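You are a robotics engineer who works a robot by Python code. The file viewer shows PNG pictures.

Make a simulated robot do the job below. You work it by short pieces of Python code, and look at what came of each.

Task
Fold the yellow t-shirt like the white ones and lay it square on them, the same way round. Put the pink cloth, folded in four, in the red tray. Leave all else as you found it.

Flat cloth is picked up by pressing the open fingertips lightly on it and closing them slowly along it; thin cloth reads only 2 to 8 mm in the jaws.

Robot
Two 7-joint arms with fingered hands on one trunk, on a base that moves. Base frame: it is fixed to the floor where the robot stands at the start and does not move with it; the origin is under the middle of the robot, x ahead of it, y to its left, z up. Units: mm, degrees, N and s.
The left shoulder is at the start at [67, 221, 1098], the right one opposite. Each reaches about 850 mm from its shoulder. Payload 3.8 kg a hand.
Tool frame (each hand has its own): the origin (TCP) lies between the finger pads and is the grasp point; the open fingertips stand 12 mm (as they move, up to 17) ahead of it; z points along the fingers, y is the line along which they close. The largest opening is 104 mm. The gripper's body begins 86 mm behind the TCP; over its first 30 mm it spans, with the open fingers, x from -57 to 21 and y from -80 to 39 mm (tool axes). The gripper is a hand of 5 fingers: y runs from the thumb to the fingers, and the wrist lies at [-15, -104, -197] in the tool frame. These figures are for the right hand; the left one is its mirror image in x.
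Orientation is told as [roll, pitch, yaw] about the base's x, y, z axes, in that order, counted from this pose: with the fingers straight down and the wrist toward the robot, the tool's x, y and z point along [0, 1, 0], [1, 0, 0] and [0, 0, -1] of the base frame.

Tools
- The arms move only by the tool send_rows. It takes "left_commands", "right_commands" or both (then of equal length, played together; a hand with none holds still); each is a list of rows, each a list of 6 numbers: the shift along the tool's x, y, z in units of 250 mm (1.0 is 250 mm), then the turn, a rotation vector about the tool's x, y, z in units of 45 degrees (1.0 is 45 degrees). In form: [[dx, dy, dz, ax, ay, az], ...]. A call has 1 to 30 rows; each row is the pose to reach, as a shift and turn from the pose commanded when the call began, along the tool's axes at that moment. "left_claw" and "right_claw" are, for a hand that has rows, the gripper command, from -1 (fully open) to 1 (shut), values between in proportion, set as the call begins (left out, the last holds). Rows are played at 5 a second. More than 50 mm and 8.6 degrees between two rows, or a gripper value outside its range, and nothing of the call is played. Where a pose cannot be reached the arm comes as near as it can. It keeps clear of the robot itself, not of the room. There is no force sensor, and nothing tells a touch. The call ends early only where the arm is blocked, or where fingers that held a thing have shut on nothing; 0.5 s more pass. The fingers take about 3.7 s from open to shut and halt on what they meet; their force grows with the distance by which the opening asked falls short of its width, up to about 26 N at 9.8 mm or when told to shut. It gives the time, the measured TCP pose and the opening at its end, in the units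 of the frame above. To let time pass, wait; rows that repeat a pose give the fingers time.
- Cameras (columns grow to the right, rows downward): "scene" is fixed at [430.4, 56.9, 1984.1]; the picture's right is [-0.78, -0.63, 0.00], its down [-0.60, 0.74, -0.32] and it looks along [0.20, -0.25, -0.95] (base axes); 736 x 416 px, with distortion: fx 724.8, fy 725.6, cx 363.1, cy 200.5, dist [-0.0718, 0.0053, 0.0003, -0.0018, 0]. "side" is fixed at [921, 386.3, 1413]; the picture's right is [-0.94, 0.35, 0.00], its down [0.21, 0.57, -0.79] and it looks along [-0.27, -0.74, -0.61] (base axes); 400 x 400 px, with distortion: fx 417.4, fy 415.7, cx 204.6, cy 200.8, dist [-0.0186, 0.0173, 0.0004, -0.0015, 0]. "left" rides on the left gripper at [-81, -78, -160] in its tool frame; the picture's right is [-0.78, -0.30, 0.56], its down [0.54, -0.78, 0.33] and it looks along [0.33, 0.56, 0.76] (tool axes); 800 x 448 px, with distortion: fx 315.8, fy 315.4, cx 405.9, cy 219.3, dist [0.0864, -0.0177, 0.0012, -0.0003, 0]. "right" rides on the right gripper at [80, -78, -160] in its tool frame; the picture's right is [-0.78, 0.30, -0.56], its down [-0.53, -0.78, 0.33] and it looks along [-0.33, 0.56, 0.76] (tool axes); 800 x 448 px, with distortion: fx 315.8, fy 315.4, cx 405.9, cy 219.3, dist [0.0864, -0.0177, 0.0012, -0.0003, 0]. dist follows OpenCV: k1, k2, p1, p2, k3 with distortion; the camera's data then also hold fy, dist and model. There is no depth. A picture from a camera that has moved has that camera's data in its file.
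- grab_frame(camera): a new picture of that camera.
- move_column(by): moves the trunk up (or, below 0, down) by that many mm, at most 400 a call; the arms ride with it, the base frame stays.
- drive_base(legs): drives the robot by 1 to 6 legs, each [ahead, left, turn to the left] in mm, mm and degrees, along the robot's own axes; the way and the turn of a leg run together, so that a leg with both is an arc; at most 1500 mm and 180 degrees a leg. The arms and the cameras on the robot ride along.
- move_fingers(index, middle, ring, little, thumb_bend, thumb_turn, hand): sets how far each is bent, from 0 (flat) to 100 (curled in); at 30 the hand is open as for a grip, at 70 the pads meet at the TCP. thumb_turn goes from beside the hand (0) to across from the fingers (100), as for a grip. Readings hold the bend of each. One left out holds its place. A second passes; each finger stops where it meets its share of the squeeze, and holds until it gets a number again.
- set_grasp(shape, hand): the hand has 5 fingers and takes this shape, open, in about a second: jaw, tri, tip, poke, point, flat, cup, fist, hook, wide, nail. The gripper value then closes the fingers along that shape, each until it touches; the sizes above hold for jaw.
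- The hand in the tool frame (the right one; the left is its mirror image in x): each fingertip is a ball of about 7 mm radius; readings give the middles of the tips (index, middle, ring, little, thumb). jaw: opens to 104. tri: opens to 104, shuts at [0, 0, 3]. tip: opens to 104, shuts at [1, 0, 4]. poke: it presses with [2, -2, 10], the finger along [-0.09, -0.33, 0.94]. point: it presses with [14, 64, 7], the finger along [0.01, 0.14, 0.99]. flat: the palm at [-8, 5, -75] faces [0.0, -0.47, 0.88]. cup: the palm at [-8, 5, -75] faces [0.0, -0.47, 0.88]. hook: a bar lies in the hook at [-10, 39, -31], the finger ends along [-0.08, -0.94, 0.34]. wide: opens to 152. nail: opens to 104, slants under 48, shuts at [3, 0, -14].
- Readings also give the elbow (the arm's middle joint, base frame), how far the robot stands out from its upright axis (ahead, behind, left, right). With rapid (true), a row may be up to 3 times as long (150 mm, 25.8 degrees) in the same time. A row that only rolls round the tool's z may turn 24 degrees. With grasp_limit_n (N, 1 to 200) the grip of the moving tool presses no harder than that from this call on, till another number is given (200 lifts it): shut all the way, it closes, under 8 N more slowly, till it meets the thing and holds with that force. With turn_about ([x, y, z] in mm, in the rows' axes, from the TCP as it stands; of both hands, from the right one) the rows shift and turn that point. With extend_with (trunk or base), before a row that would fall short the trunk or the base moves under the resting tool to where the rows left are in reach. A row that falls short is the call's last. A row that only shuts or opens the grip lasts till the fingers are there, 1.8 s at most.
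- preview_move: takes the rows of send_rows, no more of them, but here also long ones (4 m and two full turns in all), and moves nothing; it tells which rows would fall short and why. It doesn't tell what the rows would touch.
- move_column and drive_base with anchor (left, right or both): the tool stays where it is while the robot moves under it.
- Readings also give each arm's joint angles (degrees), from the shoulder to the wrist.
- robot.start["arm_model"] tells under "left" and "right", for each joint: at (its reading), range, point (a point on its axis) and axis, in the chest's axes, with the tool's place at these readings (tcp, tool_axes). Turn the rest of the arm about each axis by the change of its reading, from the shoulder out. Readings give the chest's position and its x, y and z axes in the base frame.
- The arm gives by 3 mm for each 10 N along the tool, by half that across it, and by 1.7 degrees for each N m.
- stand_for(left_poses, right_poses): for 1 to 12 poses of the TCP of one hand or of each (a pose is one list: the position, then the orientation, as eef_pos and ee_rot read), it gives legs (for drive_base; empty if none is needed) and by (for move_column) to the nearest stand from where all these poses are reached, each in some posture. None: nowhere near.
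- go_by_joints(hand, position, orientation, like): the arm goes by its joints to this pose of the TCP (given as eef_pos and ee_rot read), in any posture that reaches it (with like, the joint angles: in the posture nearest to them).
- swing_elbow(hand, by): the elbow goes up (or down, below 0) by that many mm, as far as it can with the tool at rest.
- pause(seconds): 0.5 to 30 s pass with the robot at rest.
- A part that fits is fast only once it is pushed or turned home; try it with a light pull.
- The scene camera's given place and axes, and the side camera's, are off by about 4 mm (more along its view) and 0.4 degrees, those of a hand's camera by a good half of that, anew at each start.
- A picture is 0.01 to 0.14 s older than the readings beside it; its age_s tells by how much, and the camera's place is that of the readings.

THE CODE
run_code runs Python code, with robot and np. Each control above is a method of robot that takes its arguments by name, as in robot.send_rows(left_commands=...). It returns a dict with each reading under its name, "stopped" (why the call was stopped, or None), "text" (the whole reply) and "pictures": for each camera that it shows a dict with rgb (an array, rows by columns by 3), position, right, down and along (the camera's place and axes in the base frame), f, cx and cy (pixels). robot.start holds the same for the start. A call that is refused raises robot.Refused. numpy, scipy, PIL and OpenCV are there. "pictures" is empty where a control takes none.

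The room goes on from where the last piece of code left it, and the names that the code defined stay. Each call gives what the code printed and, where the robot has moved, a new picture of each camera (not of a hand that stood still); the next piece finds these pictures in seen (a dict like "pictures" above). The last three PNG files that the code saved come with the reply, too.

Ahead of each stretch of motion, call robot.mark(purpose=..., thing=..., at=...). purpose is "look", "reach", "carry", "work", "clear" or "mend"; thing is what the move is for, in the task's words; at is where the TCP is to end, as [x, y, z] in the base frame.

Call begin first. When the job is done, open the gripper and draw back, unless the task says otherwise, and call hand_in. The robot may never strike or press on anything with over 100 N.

Request:
begin()

```text
The code runs in /workdir/runs/start0.
time: 0.0
left_eef_pos: [549.9, 73.0, 931.4]
left_ee_rot: [0.2, -0.1, -0.4]
left_finger_gap: 103.7
left_shape: jaw
left_bend: [30.0, 30.0, 30.0, 30.0, 30.0, 97.0]
left_fingertips: [[-5.9, 58.2, 3.3], [11.0, 58.4, 4.0], [27.7, 59.9, -0.1], [42.8, 56.8, -19.0], [-0.4, -58.9, 2.3]]
left_joint angles: [74.5, 32.1, -55.1, 110.7, 39.7, -97.9, 57.3]
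left_elbow: [306.1, 355.9, 995.0]
right_eef_pos: [475.3, -357.7, 992.5]
right_ee_rot: [0.2, 0.3, 0.1]
right_finger_gap: 103.7
right_shape: jaw
right_bend: [30.0, 30.0, 30.0, 30.0, 30.0, 97.0]
right_fingertips: [[6.4, 58.2, 2.9], [-10.3, 58.7, 3.9], [-28.2, 59.4, 0.6], [-42.7, 56.7, -18.6], [0.0, -58.7, 2.0]]
right_joint angles: [33.6, 102.3, -10.9, 122.1, 86.9, -61.8, 33.3]
right_elbow: [71.9, -508.1, 1162.1]
trunk travel left (down, up): [-181.0, 275.0]
robot x, y, heading: [1.9, -2.5, 0.1]
stands out: [630.0, 320.0, 430.0, 580.0]
chest position: [27.5, 0.1, 1105.6]
chest axes: [[0.9802, 0.0, -0.1978], [0.0, 1.0, 0.0001], [0.1978, -0.0001, 0.9802]]
at 0 s; pictures: scene, right, left, side
```

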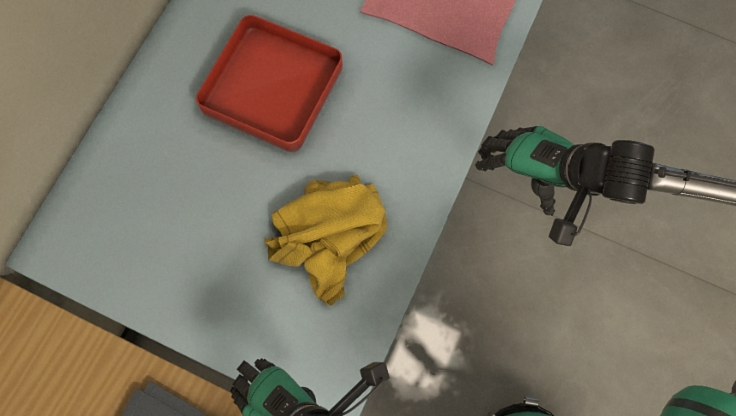

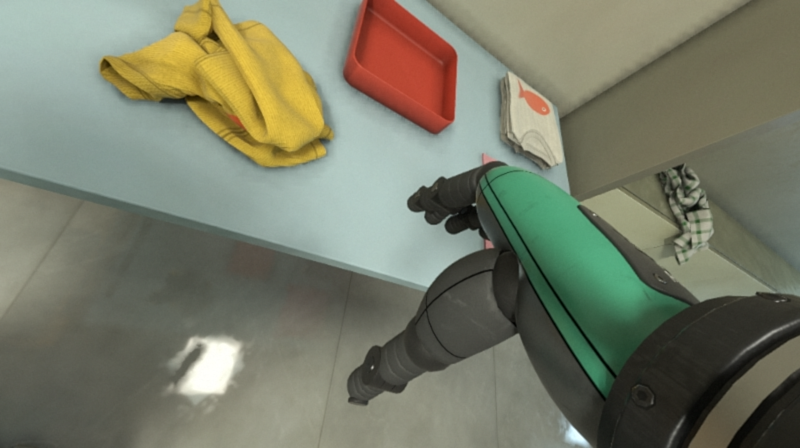

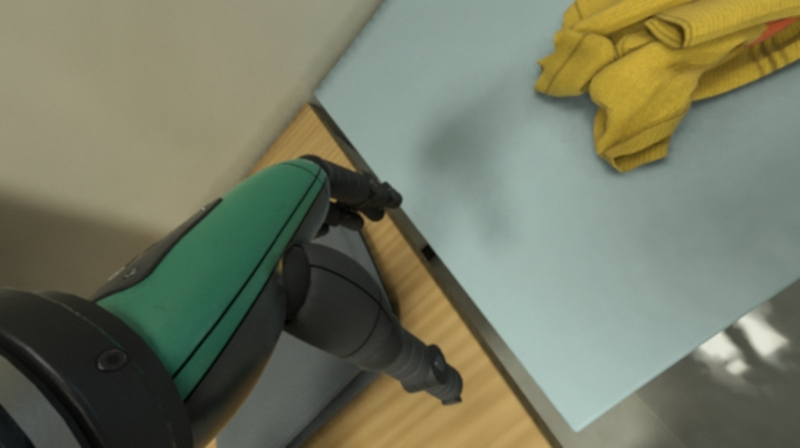

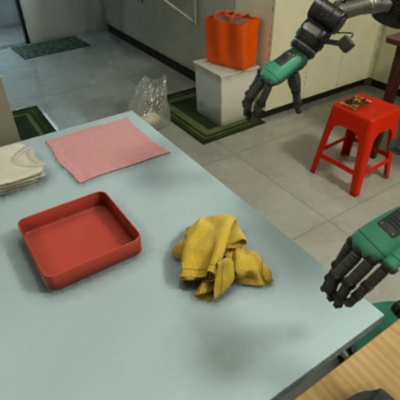

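```python
import numpy as np, cv2, os, json
from PIL import Image
print(os.getcwd())
S=robot.start
print(S.keys())
for k,v in S['pictures'].items():
    print(k,{a:(b if a!='rgb' else b.shape) for a,b in v.items()})
print(S['arm_model'])
def up(p,name,s=2,box=None):
    im=p['rgb'] if isinstance(p,dict) else p
    if box is not None: im=im[box[1]:box[3],box[0]:box[2]]
    im=cv2.resize(np.ascontiguousarray(im),None,fx=s,fy=s,interpolation=cv2.INTER_CUBIC)
    Image.fromarray(im).save(name)
up(S['pictures']['scene'],'a.png',2)
up(S['pictures']['side'],'b.png',3)
up(S['pictures']['right'],'c.png',2)
```

```text
/workdir/runs/start0
dict_keys(['stopped', 'text', 'time', 'left_eef_pos', 'left_ee_rot', 'left_finger_gap', 'left_shape', 'left_bend', 'left_fingertips', 'left_joint angles', 'left_elbow', 'right_eef_pos', 'right_ee_rot', 'right_finger_gap', 'right_shape', 'right_bend', 'right_fingertips', 'right_joint angles', 'right_elbow', 'trunk travel left (down, up)', 'robot x, y, heading', 'stands out', 'chest position', 'chest axes', 'pictures', 'arm_model'])
scene {'position': array([ 430.4,   56.9, 1984.1]), 'right': array([-0.7776, -0.6288,  0.    ]), 'down': array([-0.5963,  0.7375, -0.3171]), 'along': array([ 0.1994, -0.2466, -0.9484]), 'f': 724.8, 'cx': 363.1, 'cy': 200.5, 'fy': 725.6, 'dist': array([-0.0718,  0.0053,  0.0003, -0.0018,  0.    ]), 'model': 'radial', 'age_s': 0.076, 'rgb': (416, 736, 3)}
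right {'position': array([ 398.1, -277.7, 1152.8]), 'right': array([ 0.3011, -0.777 ,  0.5528]), 'down': array([-0.7769, -0.536 , -0.3304]), 'along': array([ 0.553 , -0.3299, -0.7651]), 'f': 315.8, 'cx': 405.9, 'cy': 219.3, 'fy': 315.4, 'dist': array([ 0.0864, -0.0177,  0.0012, -0.0003,  0.    ]), 'model': 'radial', 'age_s': 0.074, 'rgb': (448, 800, 3)}
left {'position': array([ 470.6,   -8. , 1090.3]), 'right': array([-0.3   , -0.7725, -0.5597]), 'down': array([-0.7729,  0.5407, -0.332 ]), 'along': array([ 0.5591,  0.333 , -0.7592]), 'f': 315.8, 'cx': 405.9, 'cy': 219.3, 'fy': 315.4, 'dist': array([ 0.0864, -0.0177,  0.0012, -0.0003,  0.    ]), 'model': 'radial', 'age_s': 0.088, 'rgb': (448, 800, 3)}
side {'position': array([ 921. ,  386.3, 1413. ]), 'right': array([-0.9383,  0.3458,  0.    ]), 'down': array([ 0.2118,  0.5747, -0.7904]), 'along': array([-0.2734, -0.7417, -0.6125]), 'f': 417.4, 'cx': 204.6, 'cy': 200.8, 'fy': 415.7, 'dist': array([-0.0186,  0.0173,  0.0004, -0.0015,  0.    ]), 'model': 'radial', 'age_s': 0.064, 'rgb': (400, 400, 3)}
{'left': {'at': [74.49, 32.05, -55.05, 110.75, 39.72, -97.9, 57.31], 'range': [[-66.0, 170.0], [-23.0, 147.0], [-147.0, 147.0], [2.0, 144.0], [-164.0, 164.0], [-115.0, 115.0], [-172.0, 172.0]], 'point': [[39.7, 152.2, 0.2], [39.7, 221.2, 0.2], [111.2, 267.7, -19.7], [295.1, 355.6, -53.1], [349.5, 275.1, -3.6], [404.3, 88.3, 105.2], [445.5, 88.2, 68.8]], 'axis': [[0.0, -1.0, 0.0001], [0.2672, 0.0001, 0.9636], [-0.8167, -0.5307, 0.2265], [0.0739, -0.4855, -0.8711], [-0.2458, 0.8377, -0.4878], [-0.5607, -0.5333, -0.6333], [-0.7494, 0.0016, 0.6621]], 'slides': [False, False, False, False, False, False, False], 'tcp': [546.0, 73.2, -67.2], 'tool_axes': [[0.0065, 1.0, 0.0049], [0.9798, -0.0073, 0.2], [0.2, 0.0035, -0.9798]]}, 'right':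 {'at': [33.58, 102.3, -10.93, 122.1, 86.88, -61.78, 33.27], 'range': [[-66.0, 170.0], [-23.0, 147.0], [-147.0, 147.0], [2.0, 144.0], [-164.0, 164.0], [-115.0, 115.0], [-172.0, 172.0]], 'point': [[39.7, -152.0, 0.2], [39.7, -221.0, 0.2], [29.3, -306.6, 15.8], [32.4, -507.5, 63.6], [132.4, -481.7, 98.8], [320.2, -373.6, 151.3], [361.2, -373.3, 114.6]], 'axis': [[0.0, -1.0, 0.0001], [-0.833, 0.0, -0.5533], [-0.1179, -0.977, 0.1776], [-0.3729, 0.2093, 0.904], [0.8423, 0.485, 0.2352], [0.3683, -0.8364, 0.4059], [0.7451, 0.0044, -0.667]], 'slides': [False, False, False, False, False, False, False], 'tcp': [460.8, -357.6, -22.0], 'tool_axes': [[-0.0028, 1.0, 0.0034], [0.9811, 0.0021, 0.1936], [0.1936, 0.0039, -0.9811]]}}
at 0 s; pictures: a.png, b.png, c.png
```

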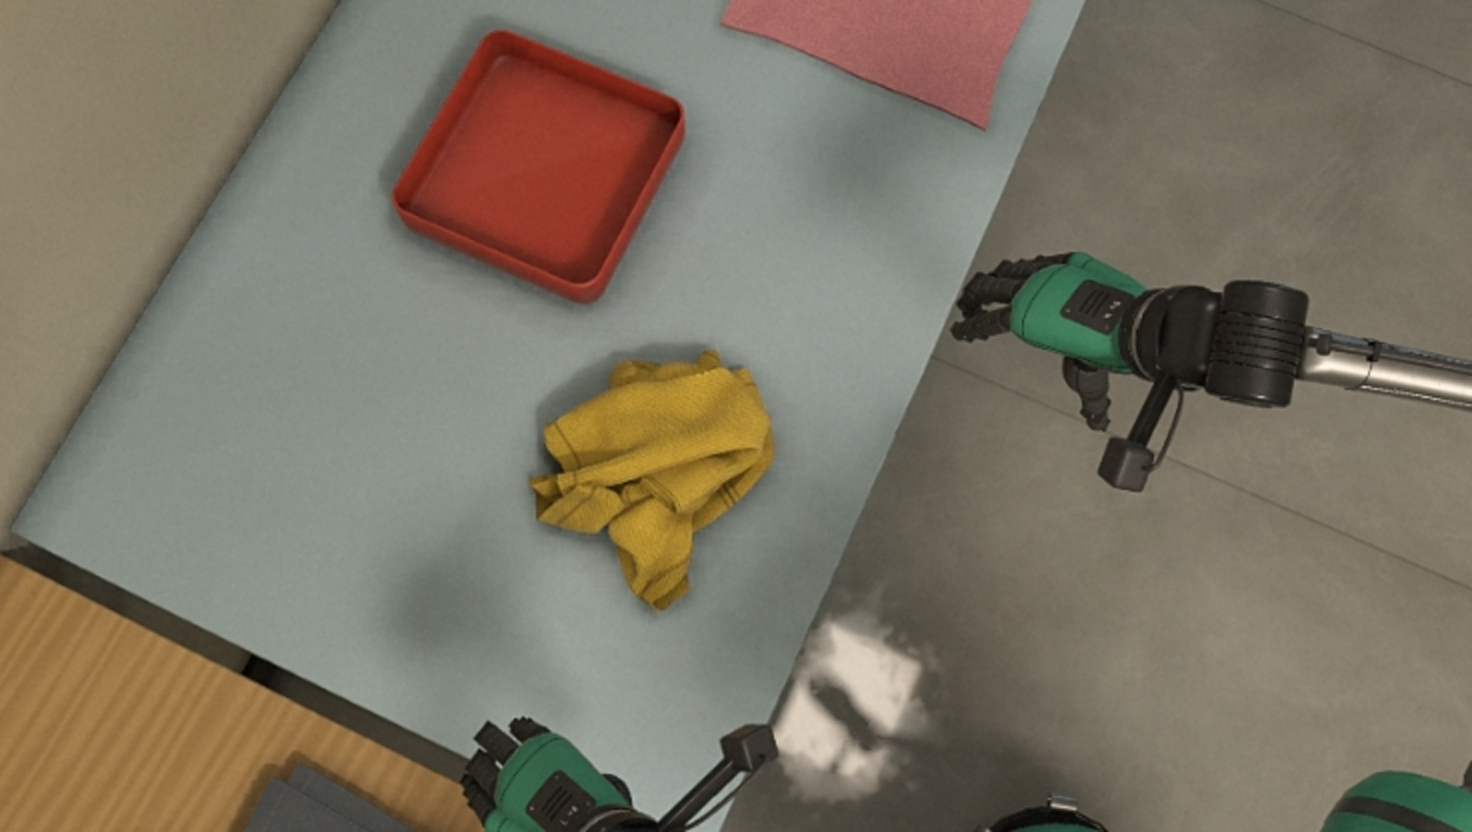

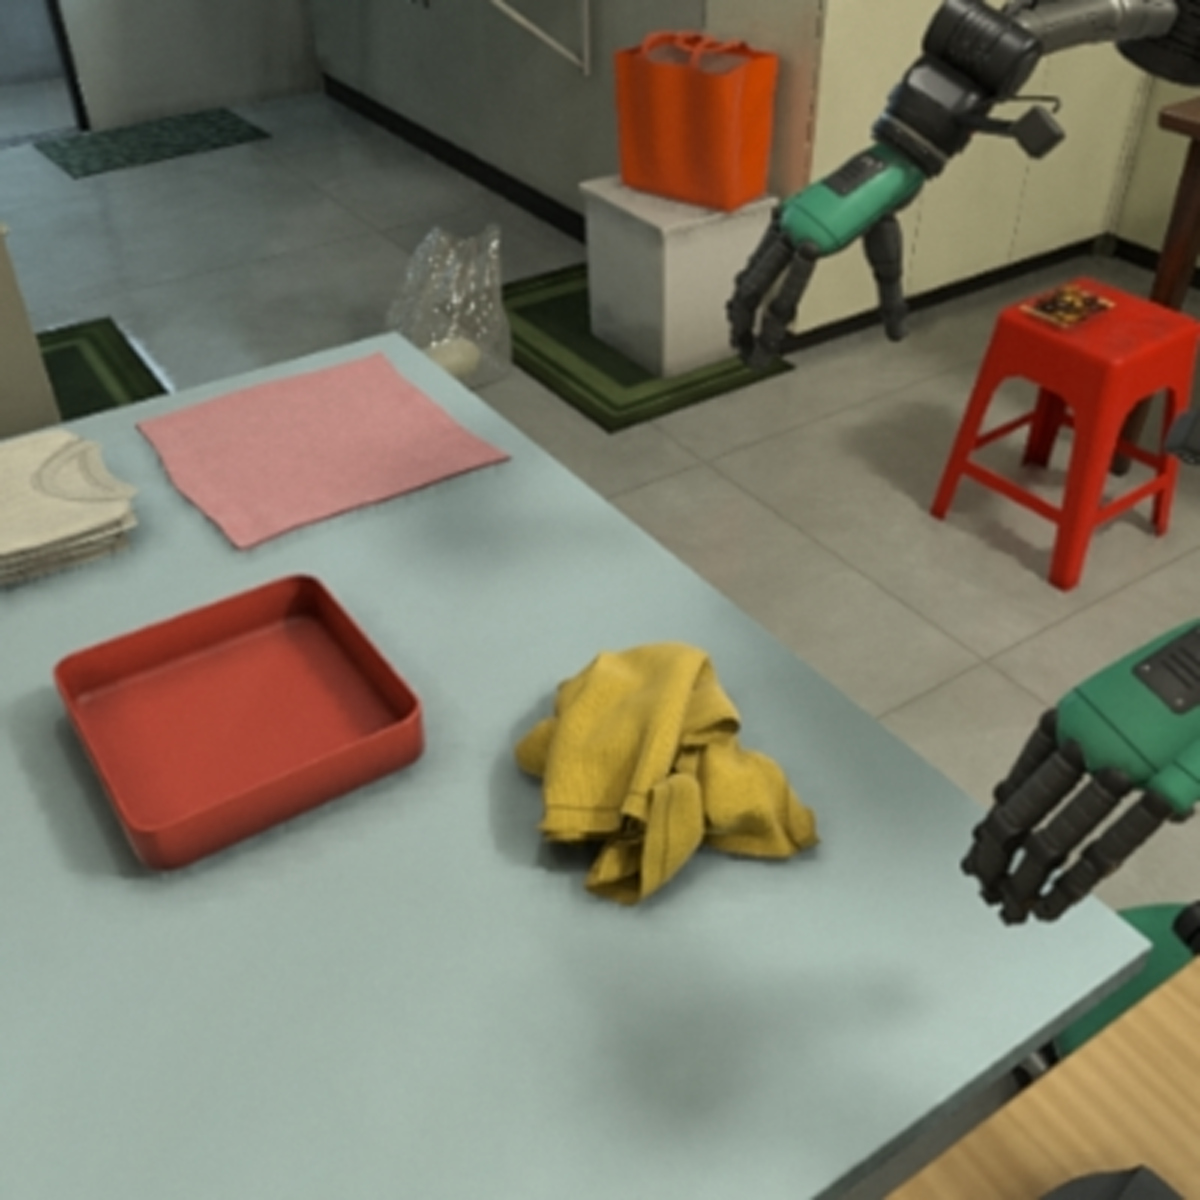

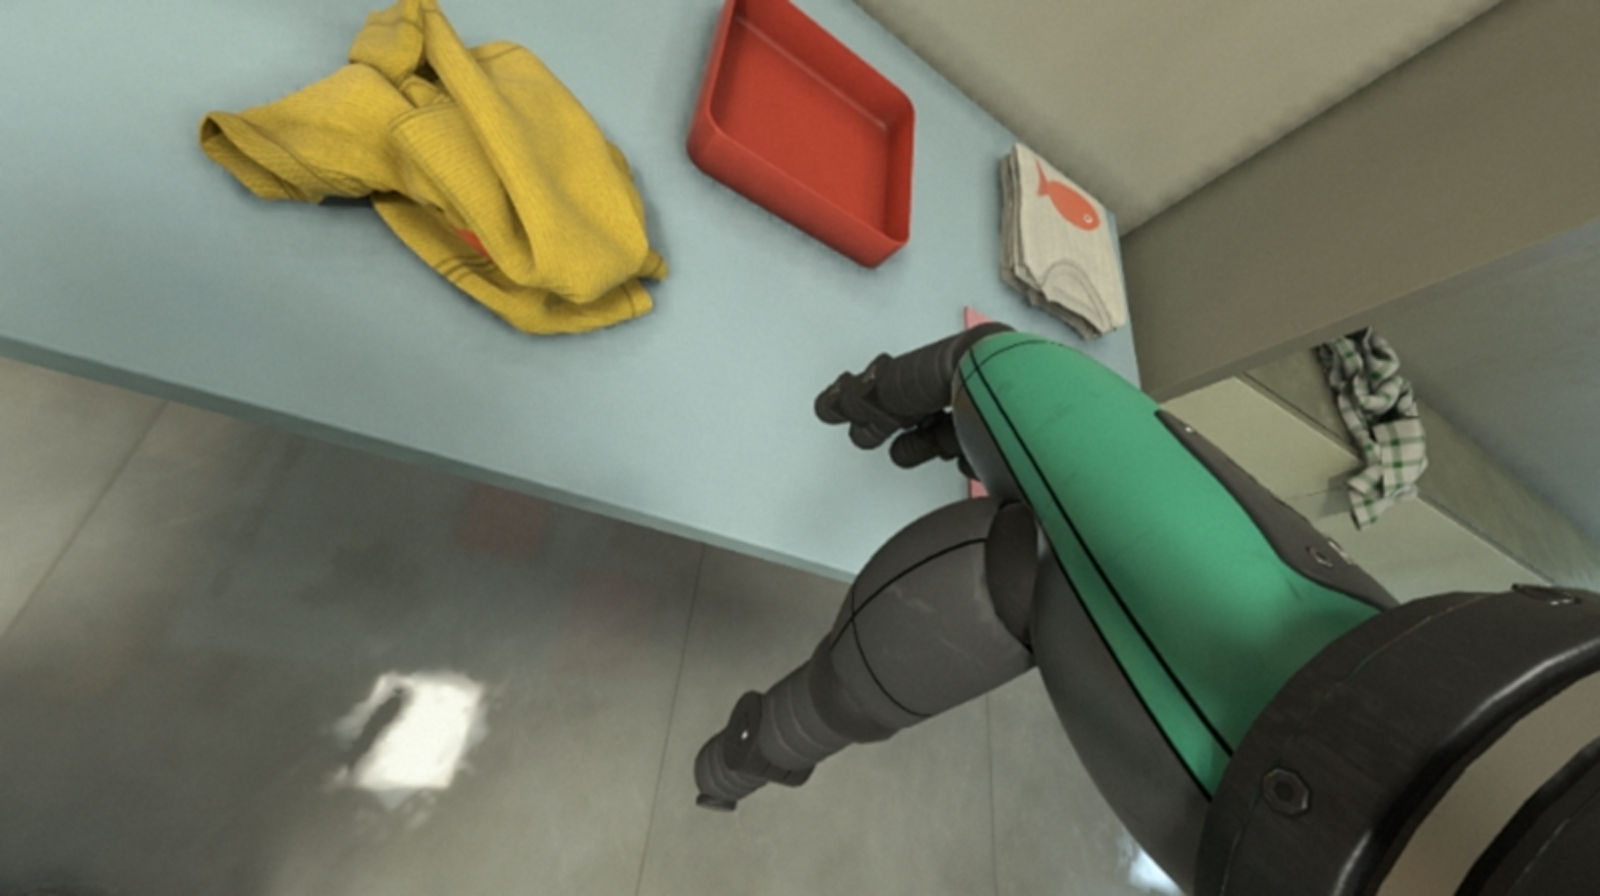

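```python
def KD(p): return np.array([[p['f'],0,p['cx']],[0,p['fy'],p['cy']],[0,0,1.]]),np.array(p['dist'],float)
def Rc(p):
    R=np.array([p['right'],p['down'],p['along']],float); U,_,V=np.linalg.svd(R); return U@V
def ray(p,uv):
    K,D=KD(p); n=cv2.undistortPointsIter(np.array(uv,float).reshape(-1,1,2),K,D,None,None,(3,50,1e-9)).reshape(2)
    d=Rc(p).T@np.array([n[0],n[1],1]); return np.array(p['position'],float),d/np.linalg.norm(d)
def onz(p,uv,z):
    o,d=ray(p,uv); return o+d*(z-o[2])/d[2]
def proj(p,P):
    P=np.array(P,float).reshape(-1,3); c=(P-p['position'])@Rc(p).T
    x=c[:,0]/c[:,2]; y=c[:,1]/c[:,2]; k1,k2,p1,p2,k3=p['dist']; r2=x*x+y*y
    s=1+k1*r2+k2*r2*r2+k3*r2**3
    xd=x*s+2*p1*x*y+p2*(r2+2*x*x); yd=y*s+p1*(r2+2*y*y)+2*p2*x*y
    uv=np.stack([p['f']*xd+p['cx'],p['fy']*yd+p['cy']],1)
    uv[(c[:,2]<=1)|(r2>3.2)]=-1e4
    return uv
def tri(*obs):
    A=np.zeros((3,3));b=np.zeros(3);rs=[]
    for p,uv in obs:
        o,d=ray(p,uv);M=np.eye(3)-np.outer(d,d);A+=M;b+=M@o;rs.append((o,M))
    X=np.linalg.solve(A,b); return X.round(1),[round(float(np.linalg.norm(M@(X-o))),1) for o,M in rs]
def ortho(p,z,xr,yr,s=1.0,grid=100,name=None):
    # picture: up=+x, left=+y
    xs=np.arange(xr[1],xr[0],-1/s); ys=np.arange(yr[1],yr[0],-1/s)
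    X,Y=np.meshgrid(xs,ys,indexing='ij'); uv=proj(p,np.stack([X.ravel(),Y.ravel(),np.full(X.size,z)],1)).astype(np.float32)
    im=cv2.remap(np.ascontiguousarray(p['rgb']),uv[:,0].reshape(X.shape),uv[:,1].reshape(X.shape),cv2.INTER_CUBIC)
    if grid:
        ov=im.copy()
        for x in range(int(np.ceil(xr[0]/grid))*grid,int(xr[1])+1,grid):
            r=int((xr[1]-x)*s); cv2.line(ov,(0,r),(im.shape[1],r),(255,255,255),1); cv2.putText(im,str(x),(2,r-2),0,0.45,(0,0,255),1);cv2.putText(ov,str(x),(2,r-2),0,0.45,(0,0,255),1)
        for y in range(int(np.ceil(yr[0]/grid))*grid,int(yr[1])+1,grid):
            c=int((yr[1]-y)*s); cv2.line(ov,(c,0),(c,im.shape[0]),(255,255,255),1); cv2.putText(im,str(y),(c+2,12),0,0.45,(0,0,255),1);cv2.putText(ov,str(y),(c+2,12),0,0.45,(0,0,255),1)
        im=cv2.addWeighted(im,0.7,ov,0.3,0)
    if name: Image.fromarray(im).save(name)
    return im
P0=S['pictures']
sc,sd,rr,ll=P0['scene'],P0['side'],P0['right'],P0['left']
print('pink near corner',tri((sc,(493.5,64.5)),(sd,(170,152.5))))
print('pink far corner',tri((sc,(360.5,12)),(sd,(80.7,183)),(rr,(483,153.5))))
print('table corner near-left',tri((sd,(384,314)),(ll,(575,431))))
print('table corner far-left',tri((sc,(6,264)),(ll,(314,93))))
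print('sleeve tip',tri((sc,(330,304)),(rr,(101,62)),(ll,(620,172))))
```

```text
pink near corner (array([ 659. , -612.3,  792.5]), [0.8, 0.8])
pink far corner (array([ 919.3, -547.2,  787. ]), [5.6, 4.4, 5.8])
table corner near-left (array([451. ,  59.2, 787.9]), [1.8, 1.8])
table corner far-left (array([1090.2,  218.1,  783.3]), [3.3, 3.3])
sleeve tip (array([606.5, -77.4, 792.2]), [3.5, 1.7, 4.2])
at 0 s; pictures: none, as the robot has not moved
```

```python
ZT=788
ortho(sc,ZT,(350,1400),(-1100,300),0.9,name='a.png')
ortho(sd,ZT,(350,1400),(-1100,300),0.9,name='b.png')
ortho(rr,ZT,(350,1400),(-1100,300),0.9,name='c.png')
```

```text
at 0 s; pictures: a.png, b.png, c.png
```

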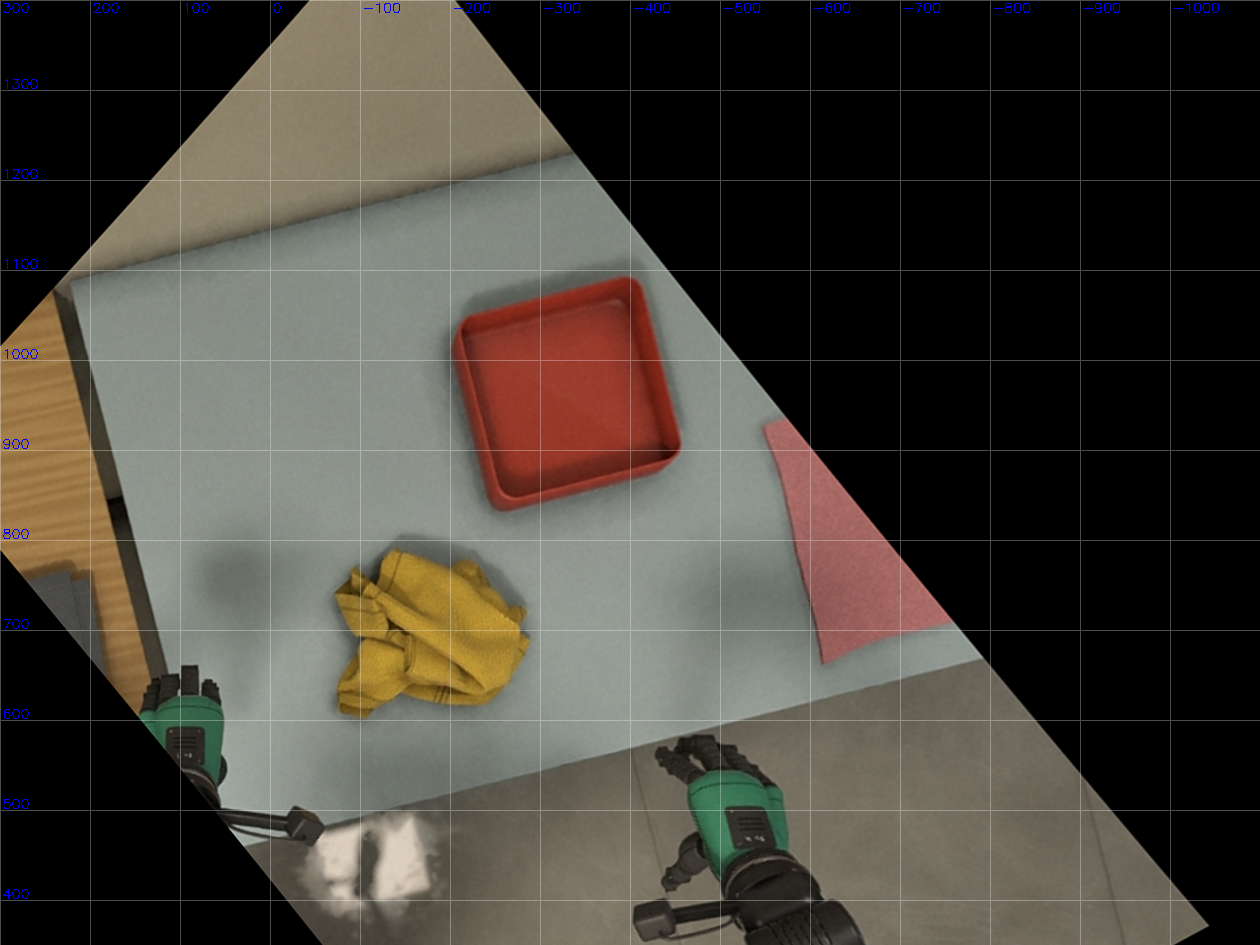

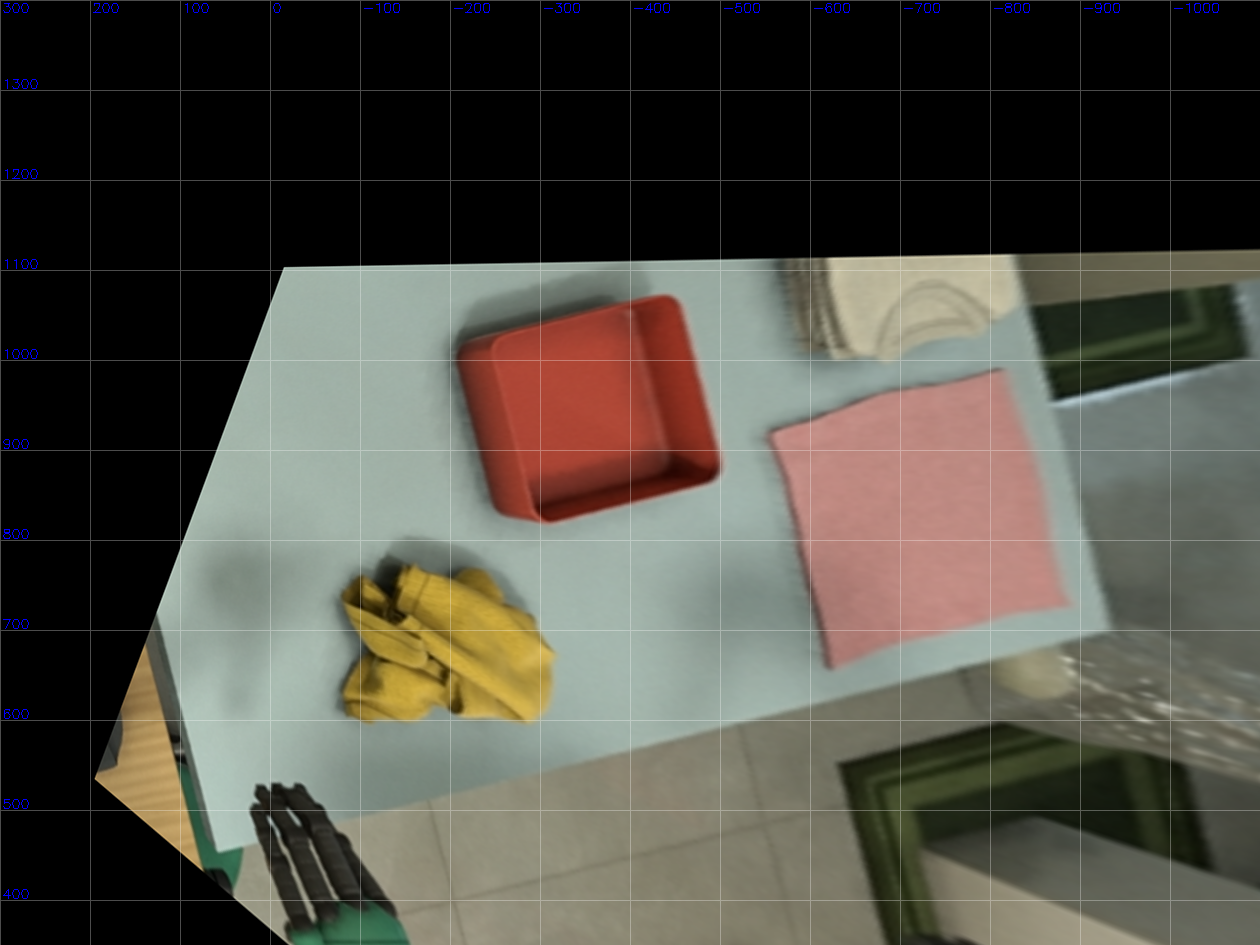

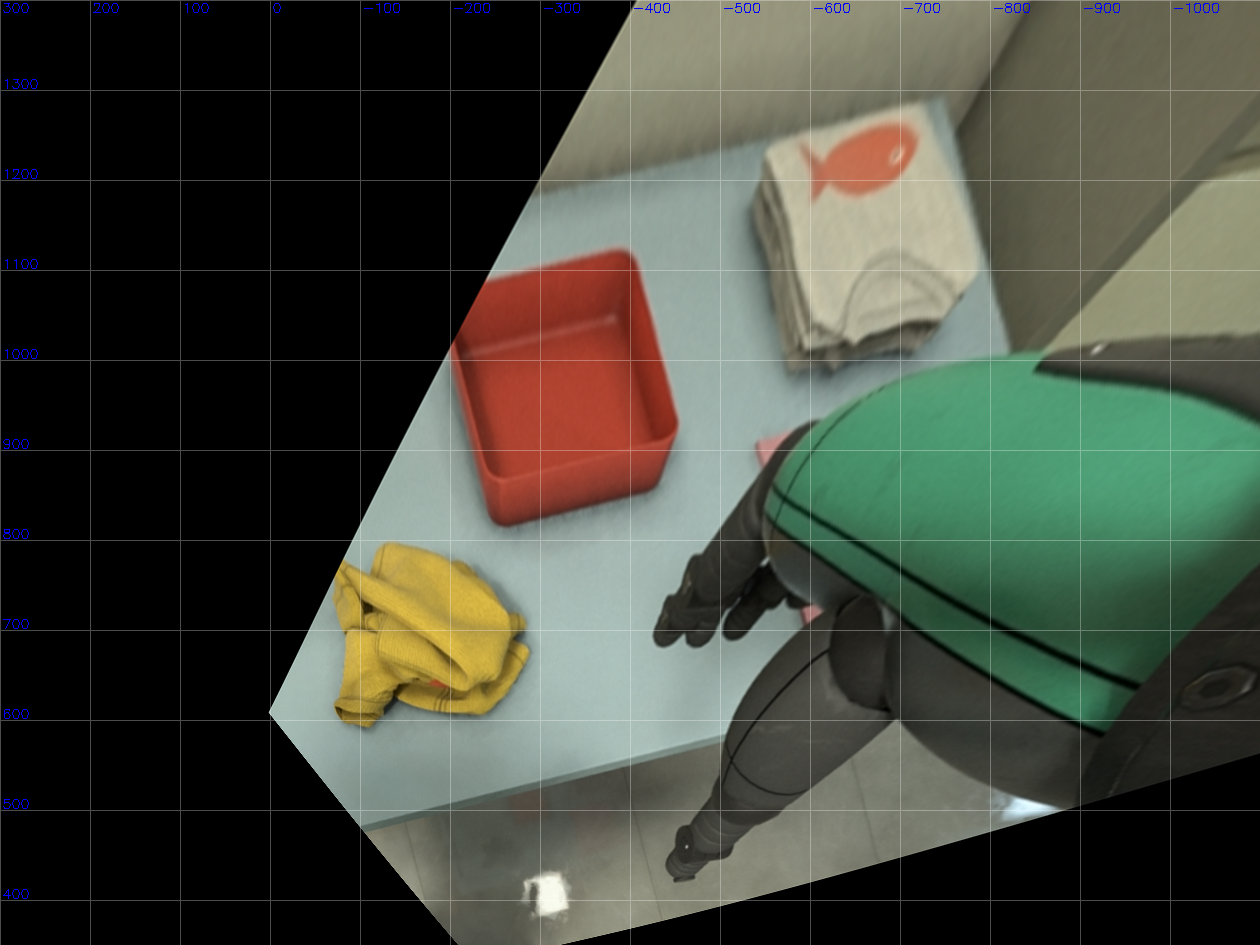

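```python
up(rr,'a.png',8,(470,55,590,185))
up(sd,'b.png',10,(0,125,80,215))
up(sc,'c.png',7,(250,160,400,315))
```

```text
at 0 s; pictures: a.png, b.png, c.png
```

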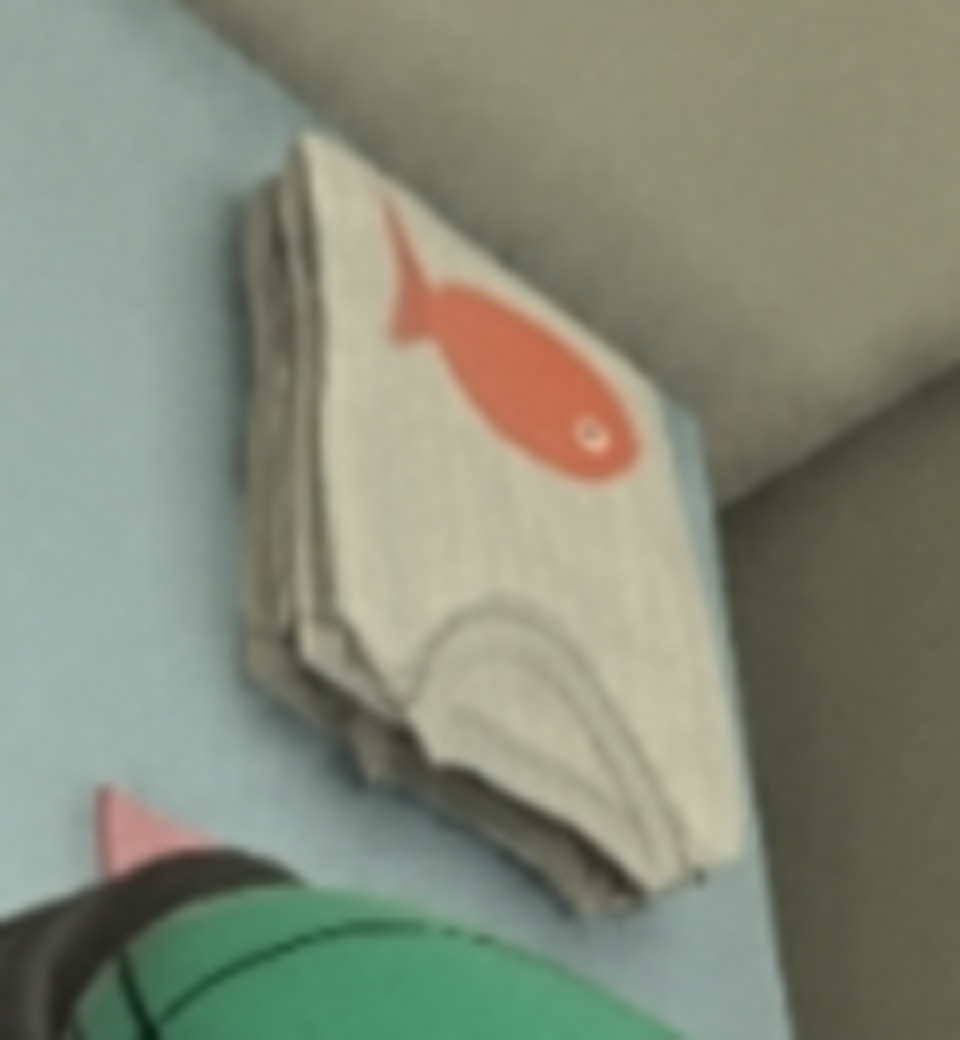

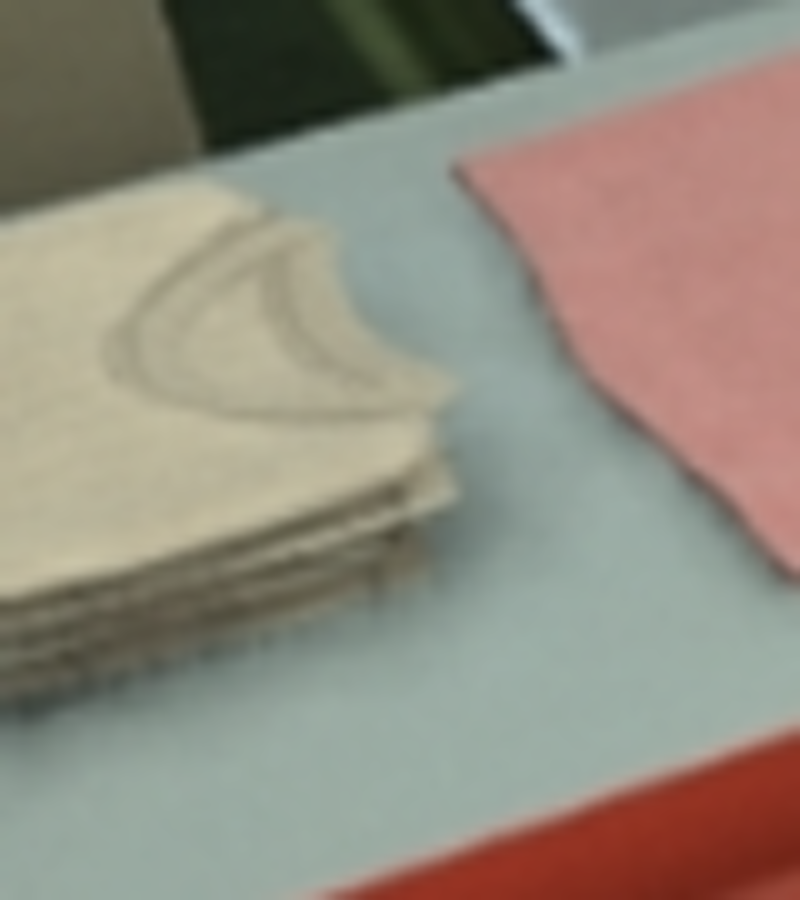

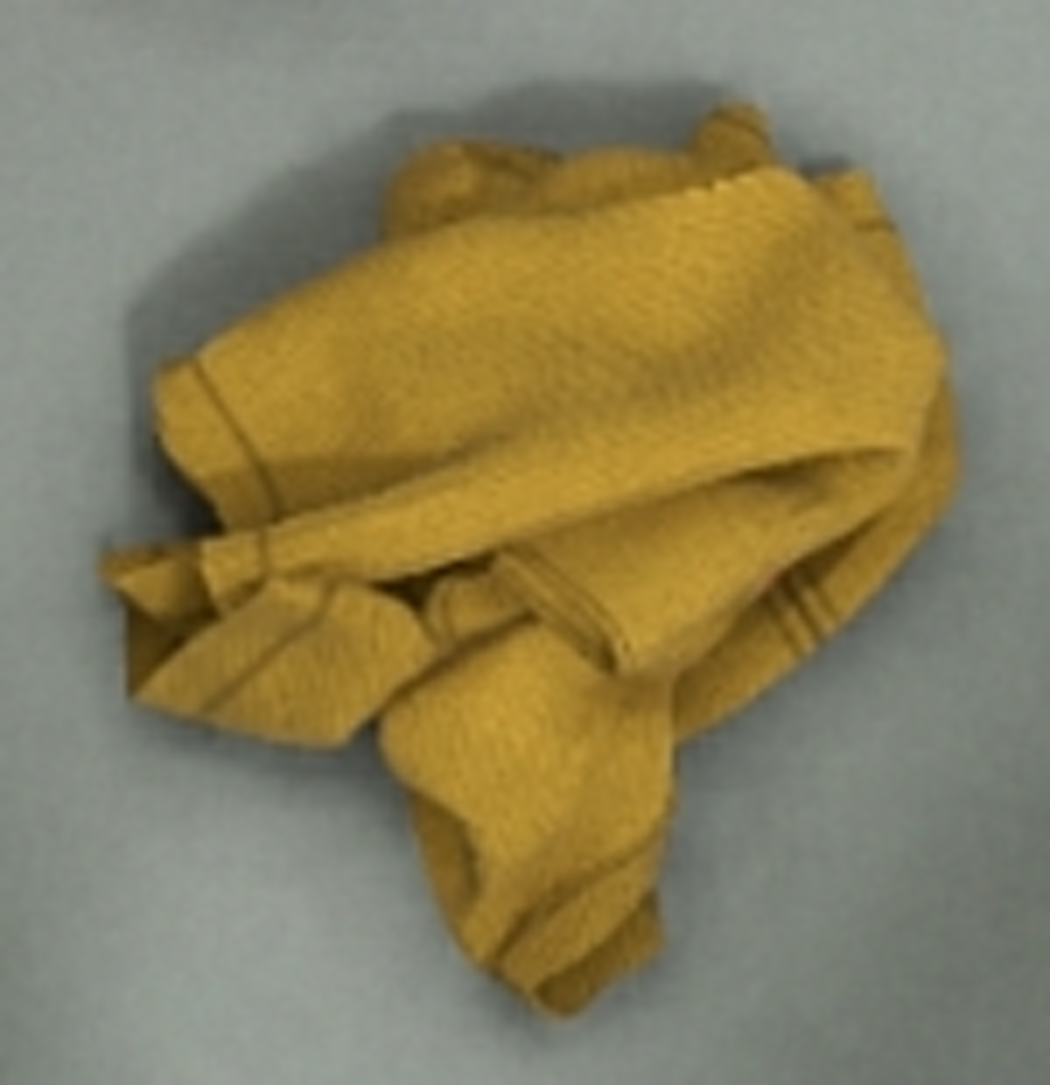

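```python
up(rr,'a.png',5,(85,0,350,180))
up(ll,'b.png',5,(520,0,800,185))
up(sd,'c.png',9,(160,200,285,310))
```

```text
at 0 s; pictures: a.png, b.png, c.png
```

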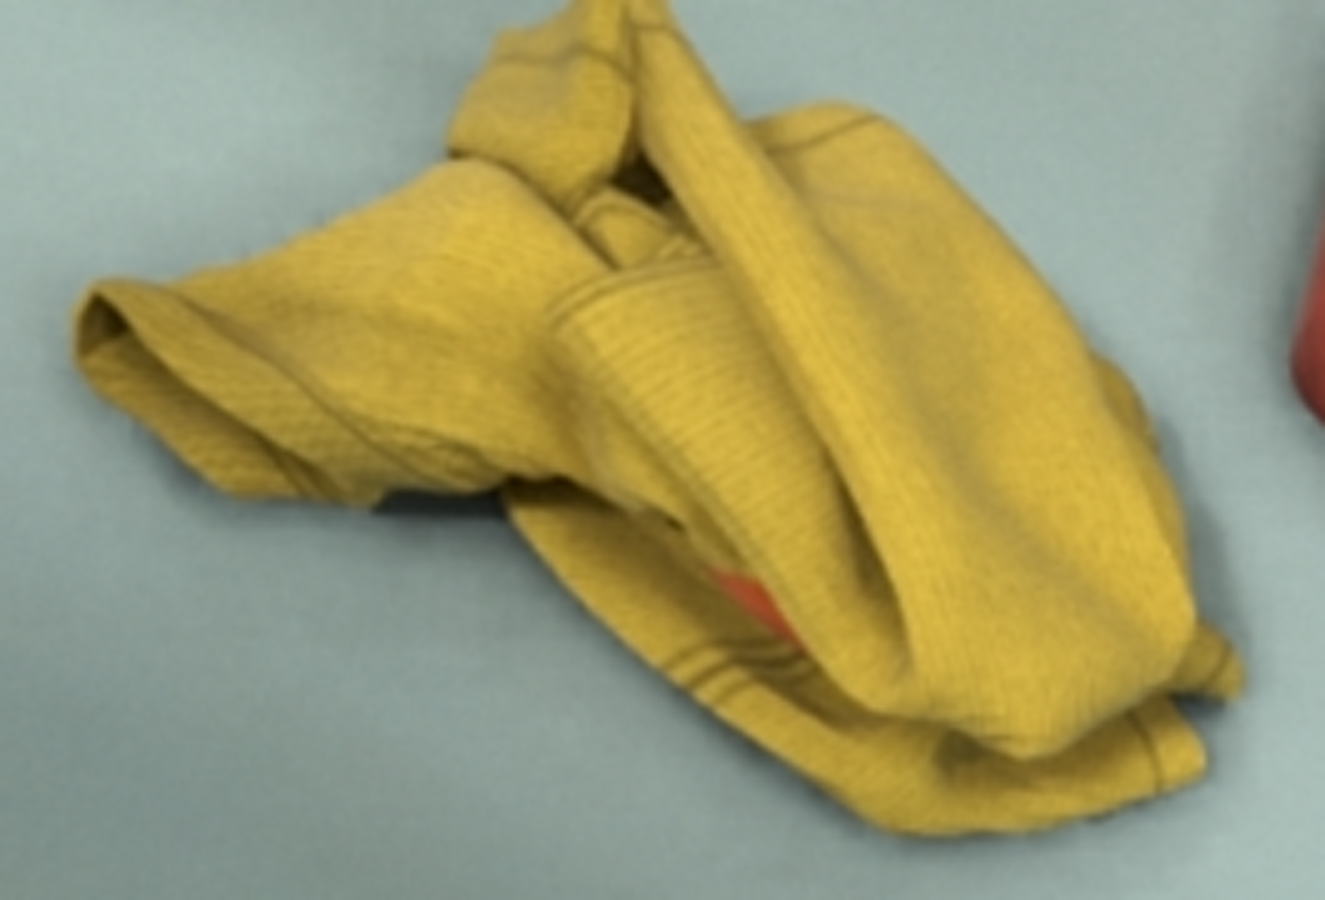

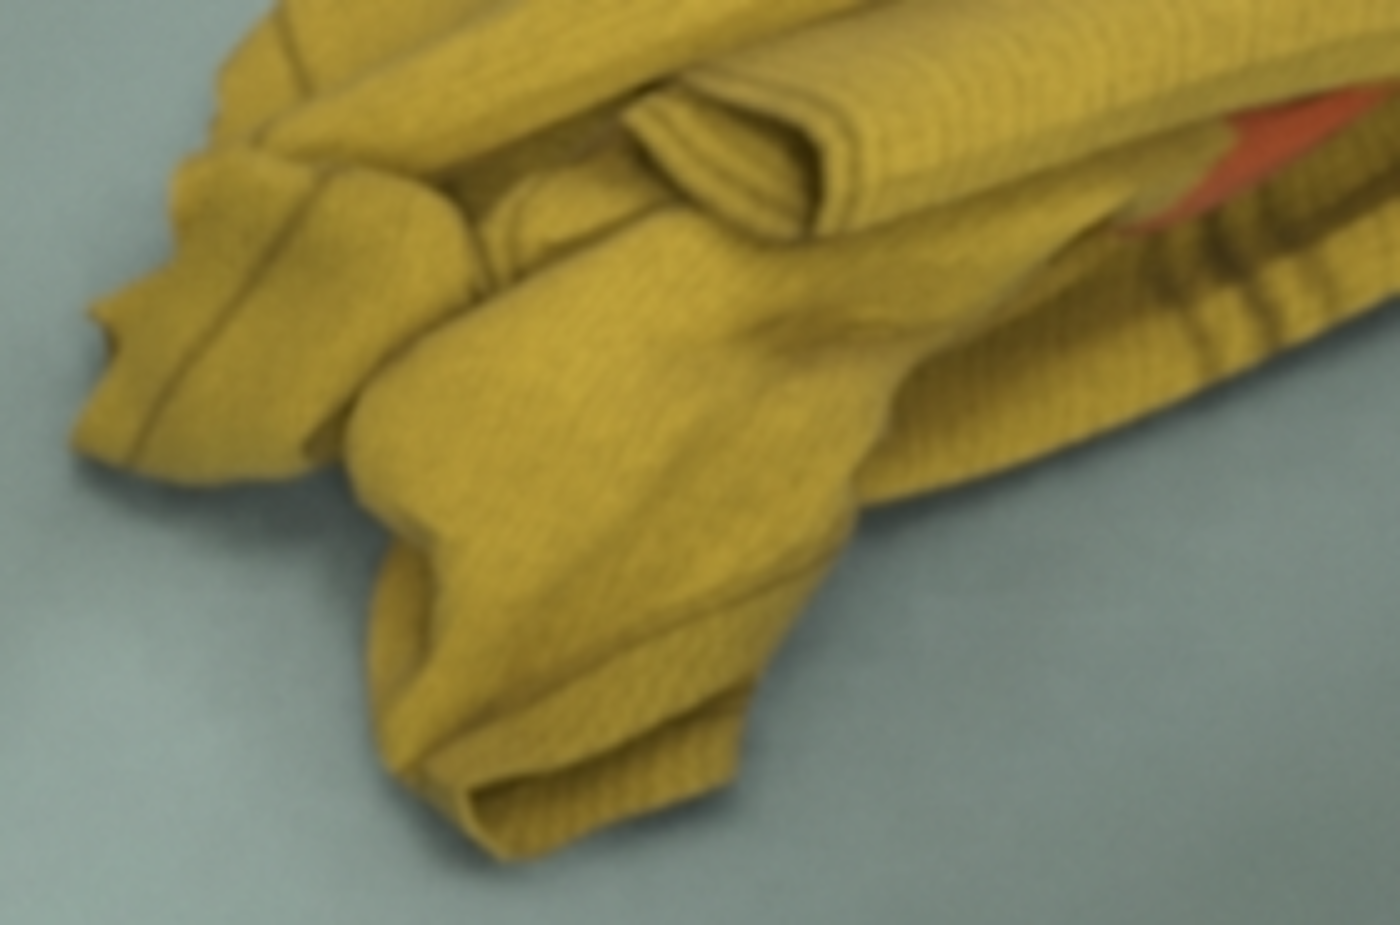

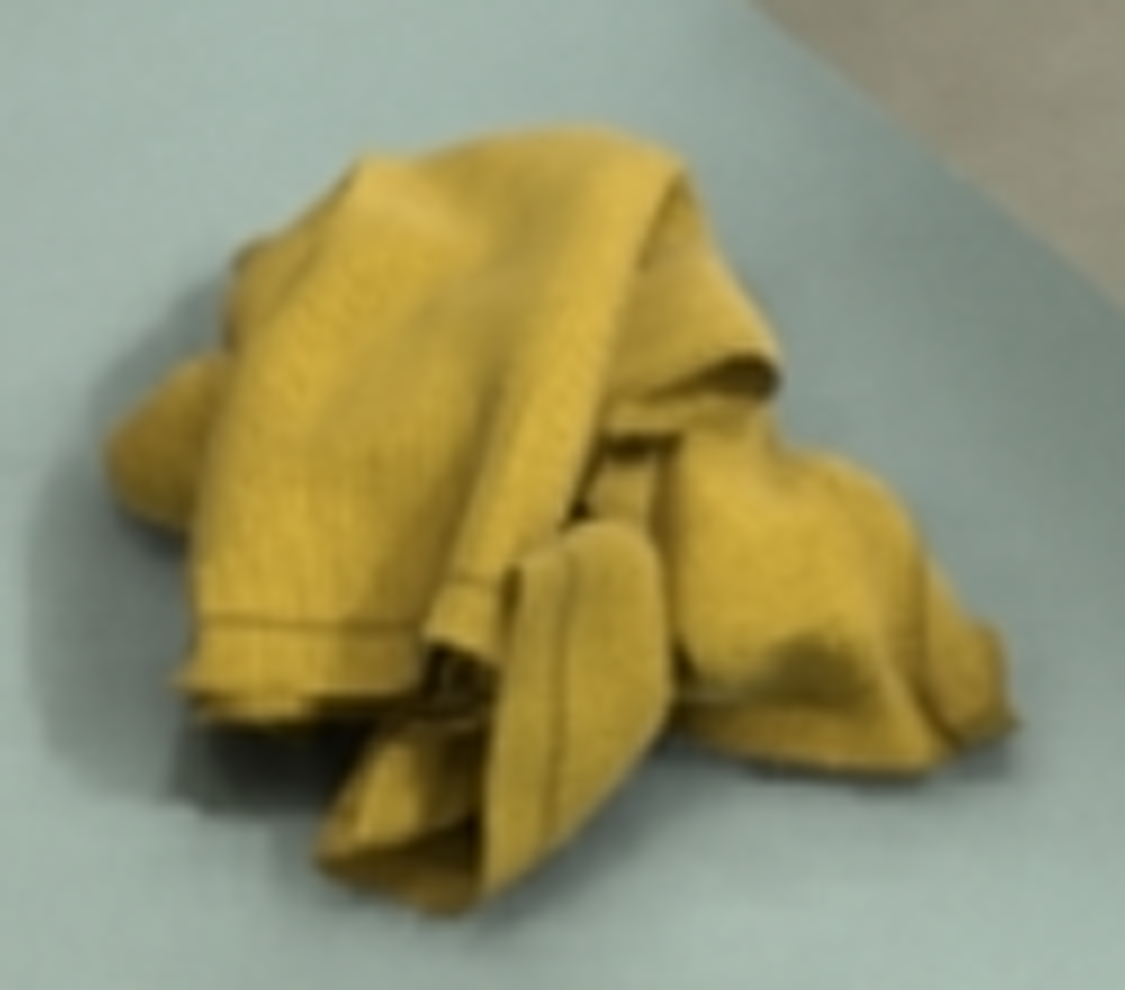

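```python
TH=np.radians(14.0); O=np.array([451.,59.,0])
RT=np.array([[np.cos(TH),-np.sin(TH),0],[np.sin(TH),np.cos(TH),0],[0,0,1]])
def T2B(p): return RT@np.array(p,float)+O
def B2T(p): return RT.T@(np.array(p,float)-O)
# table edges
for n,c,uv in [('near',sc,(541,0)),('near',sc,(362,414)),('near',sd,(131,111)),('near',sd,(384,314)),('far',sc,(6,264)),('far',sc,(170,0)),('left',sc,(228,378)),('left',ll,(575,431)),('left',ll,(314,93)),('right',sd,(20,141)),('fr',rr,(557,107))]:
    print(n,B2T(onz(c,uv,ZT)).round(0))
# wooden desk edge: intersect planes
def plane(p,u1,u2):
    o,d1=ray(p,u1);_,d2=ray(p,u2);n=np.cross(d1,d2);return n/np.linalg.norm(n),o
for z in (700,750,790,830,870,900):
    print(z,[B2T(onz(c,uv,z)).round(0)[:2].tolist() for c,uv in [(sc,(2,277)),(sc,(228,389)),(sd,(296,399)),(sd,(399,320)),(ll,(307,104)),(ll,(552,446))]])
print('tray rim',[B2T(tri((sc,a),(sd,b),(rr,c))[0]).round(0) for a,b,c in [((296,143),(139,235),(353,60)),((341,55),(102,192),(453,121))]])
print('collar',B2T(tri((sd,(45.5,163.5)),(rr,(524.5,150.3)))[0]),tri((sd,(45.5,163.5)),(rr,(524.5,150.3)))[1],B2T(tri((sd,(33,147)),(rr,(551.5,166.5)))[0]),B2T(tri((sd,(10.5,160)),(rr,(531,130)))[0]))
print('robot',B2T([0,0,0]))
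up(ll,'a.png',2)
```

```text
near [   8. -877.  788.]
near [ -1. -34. 788.]
near [    7. -1017.   788.]
near [  1.  -1. 788.]
far [655.   3. 788.]
far [ 660. -573.  788.]
left [219.   7. 788.]
left [ -1.   2. 788.]
left [650.  -4. 788.]
right [  374. -1019.   788.]
fr [ 622. -987.  788.]
700 [[698.0, 27.0], [227.0, 23.0], [203.0, -3.0], [-87.0, -3.0], [831.0, 47.0], [-1.0, 49.0]]
750 [[670.0, 26.0], [218.0, 23.0], [226.0, 12.0], [-43.0, 11.0], [725.0, 32.0], [-0.0, 34.0]]
790 [[648.0, 25.0], [210.0, 22.0], [245.0, 23.0], [-8.0, 23.0], [640.0, 20.0], [0.0, 22.0]]
830 [[626.0, 24.0], [202.0, 21.0], [263.0, 35.0], [27.0, 35.0], [555.0, 8.0], [1.0, 10.0]]
870 [[603.0, 24.0], [195.0, 21.0], [282.0, 46.0], [62.0, 46.0], [470.0, -4.0], [1.0, -3.0]]
900 [[586.0, 23.0], [189.0, 20.0], [296.0, 55.0], [88.0, 55.0], [407.0, -13.0], [1.0, -12.0]]
tray rim [array([ 289., -392.,  828.]), array([ 293., -584.,  826.])]
collar [ 356.9654415  -807.44224163  808.1       ] [4.9, 4.9] [ 360.37386192 -904.55136927  810.        ] [ 432.09886896 -839.26390214  818.4       ]
robot [-451.87676439   51.85932707    0.        ]
at 0 s; pictures: a.png
```

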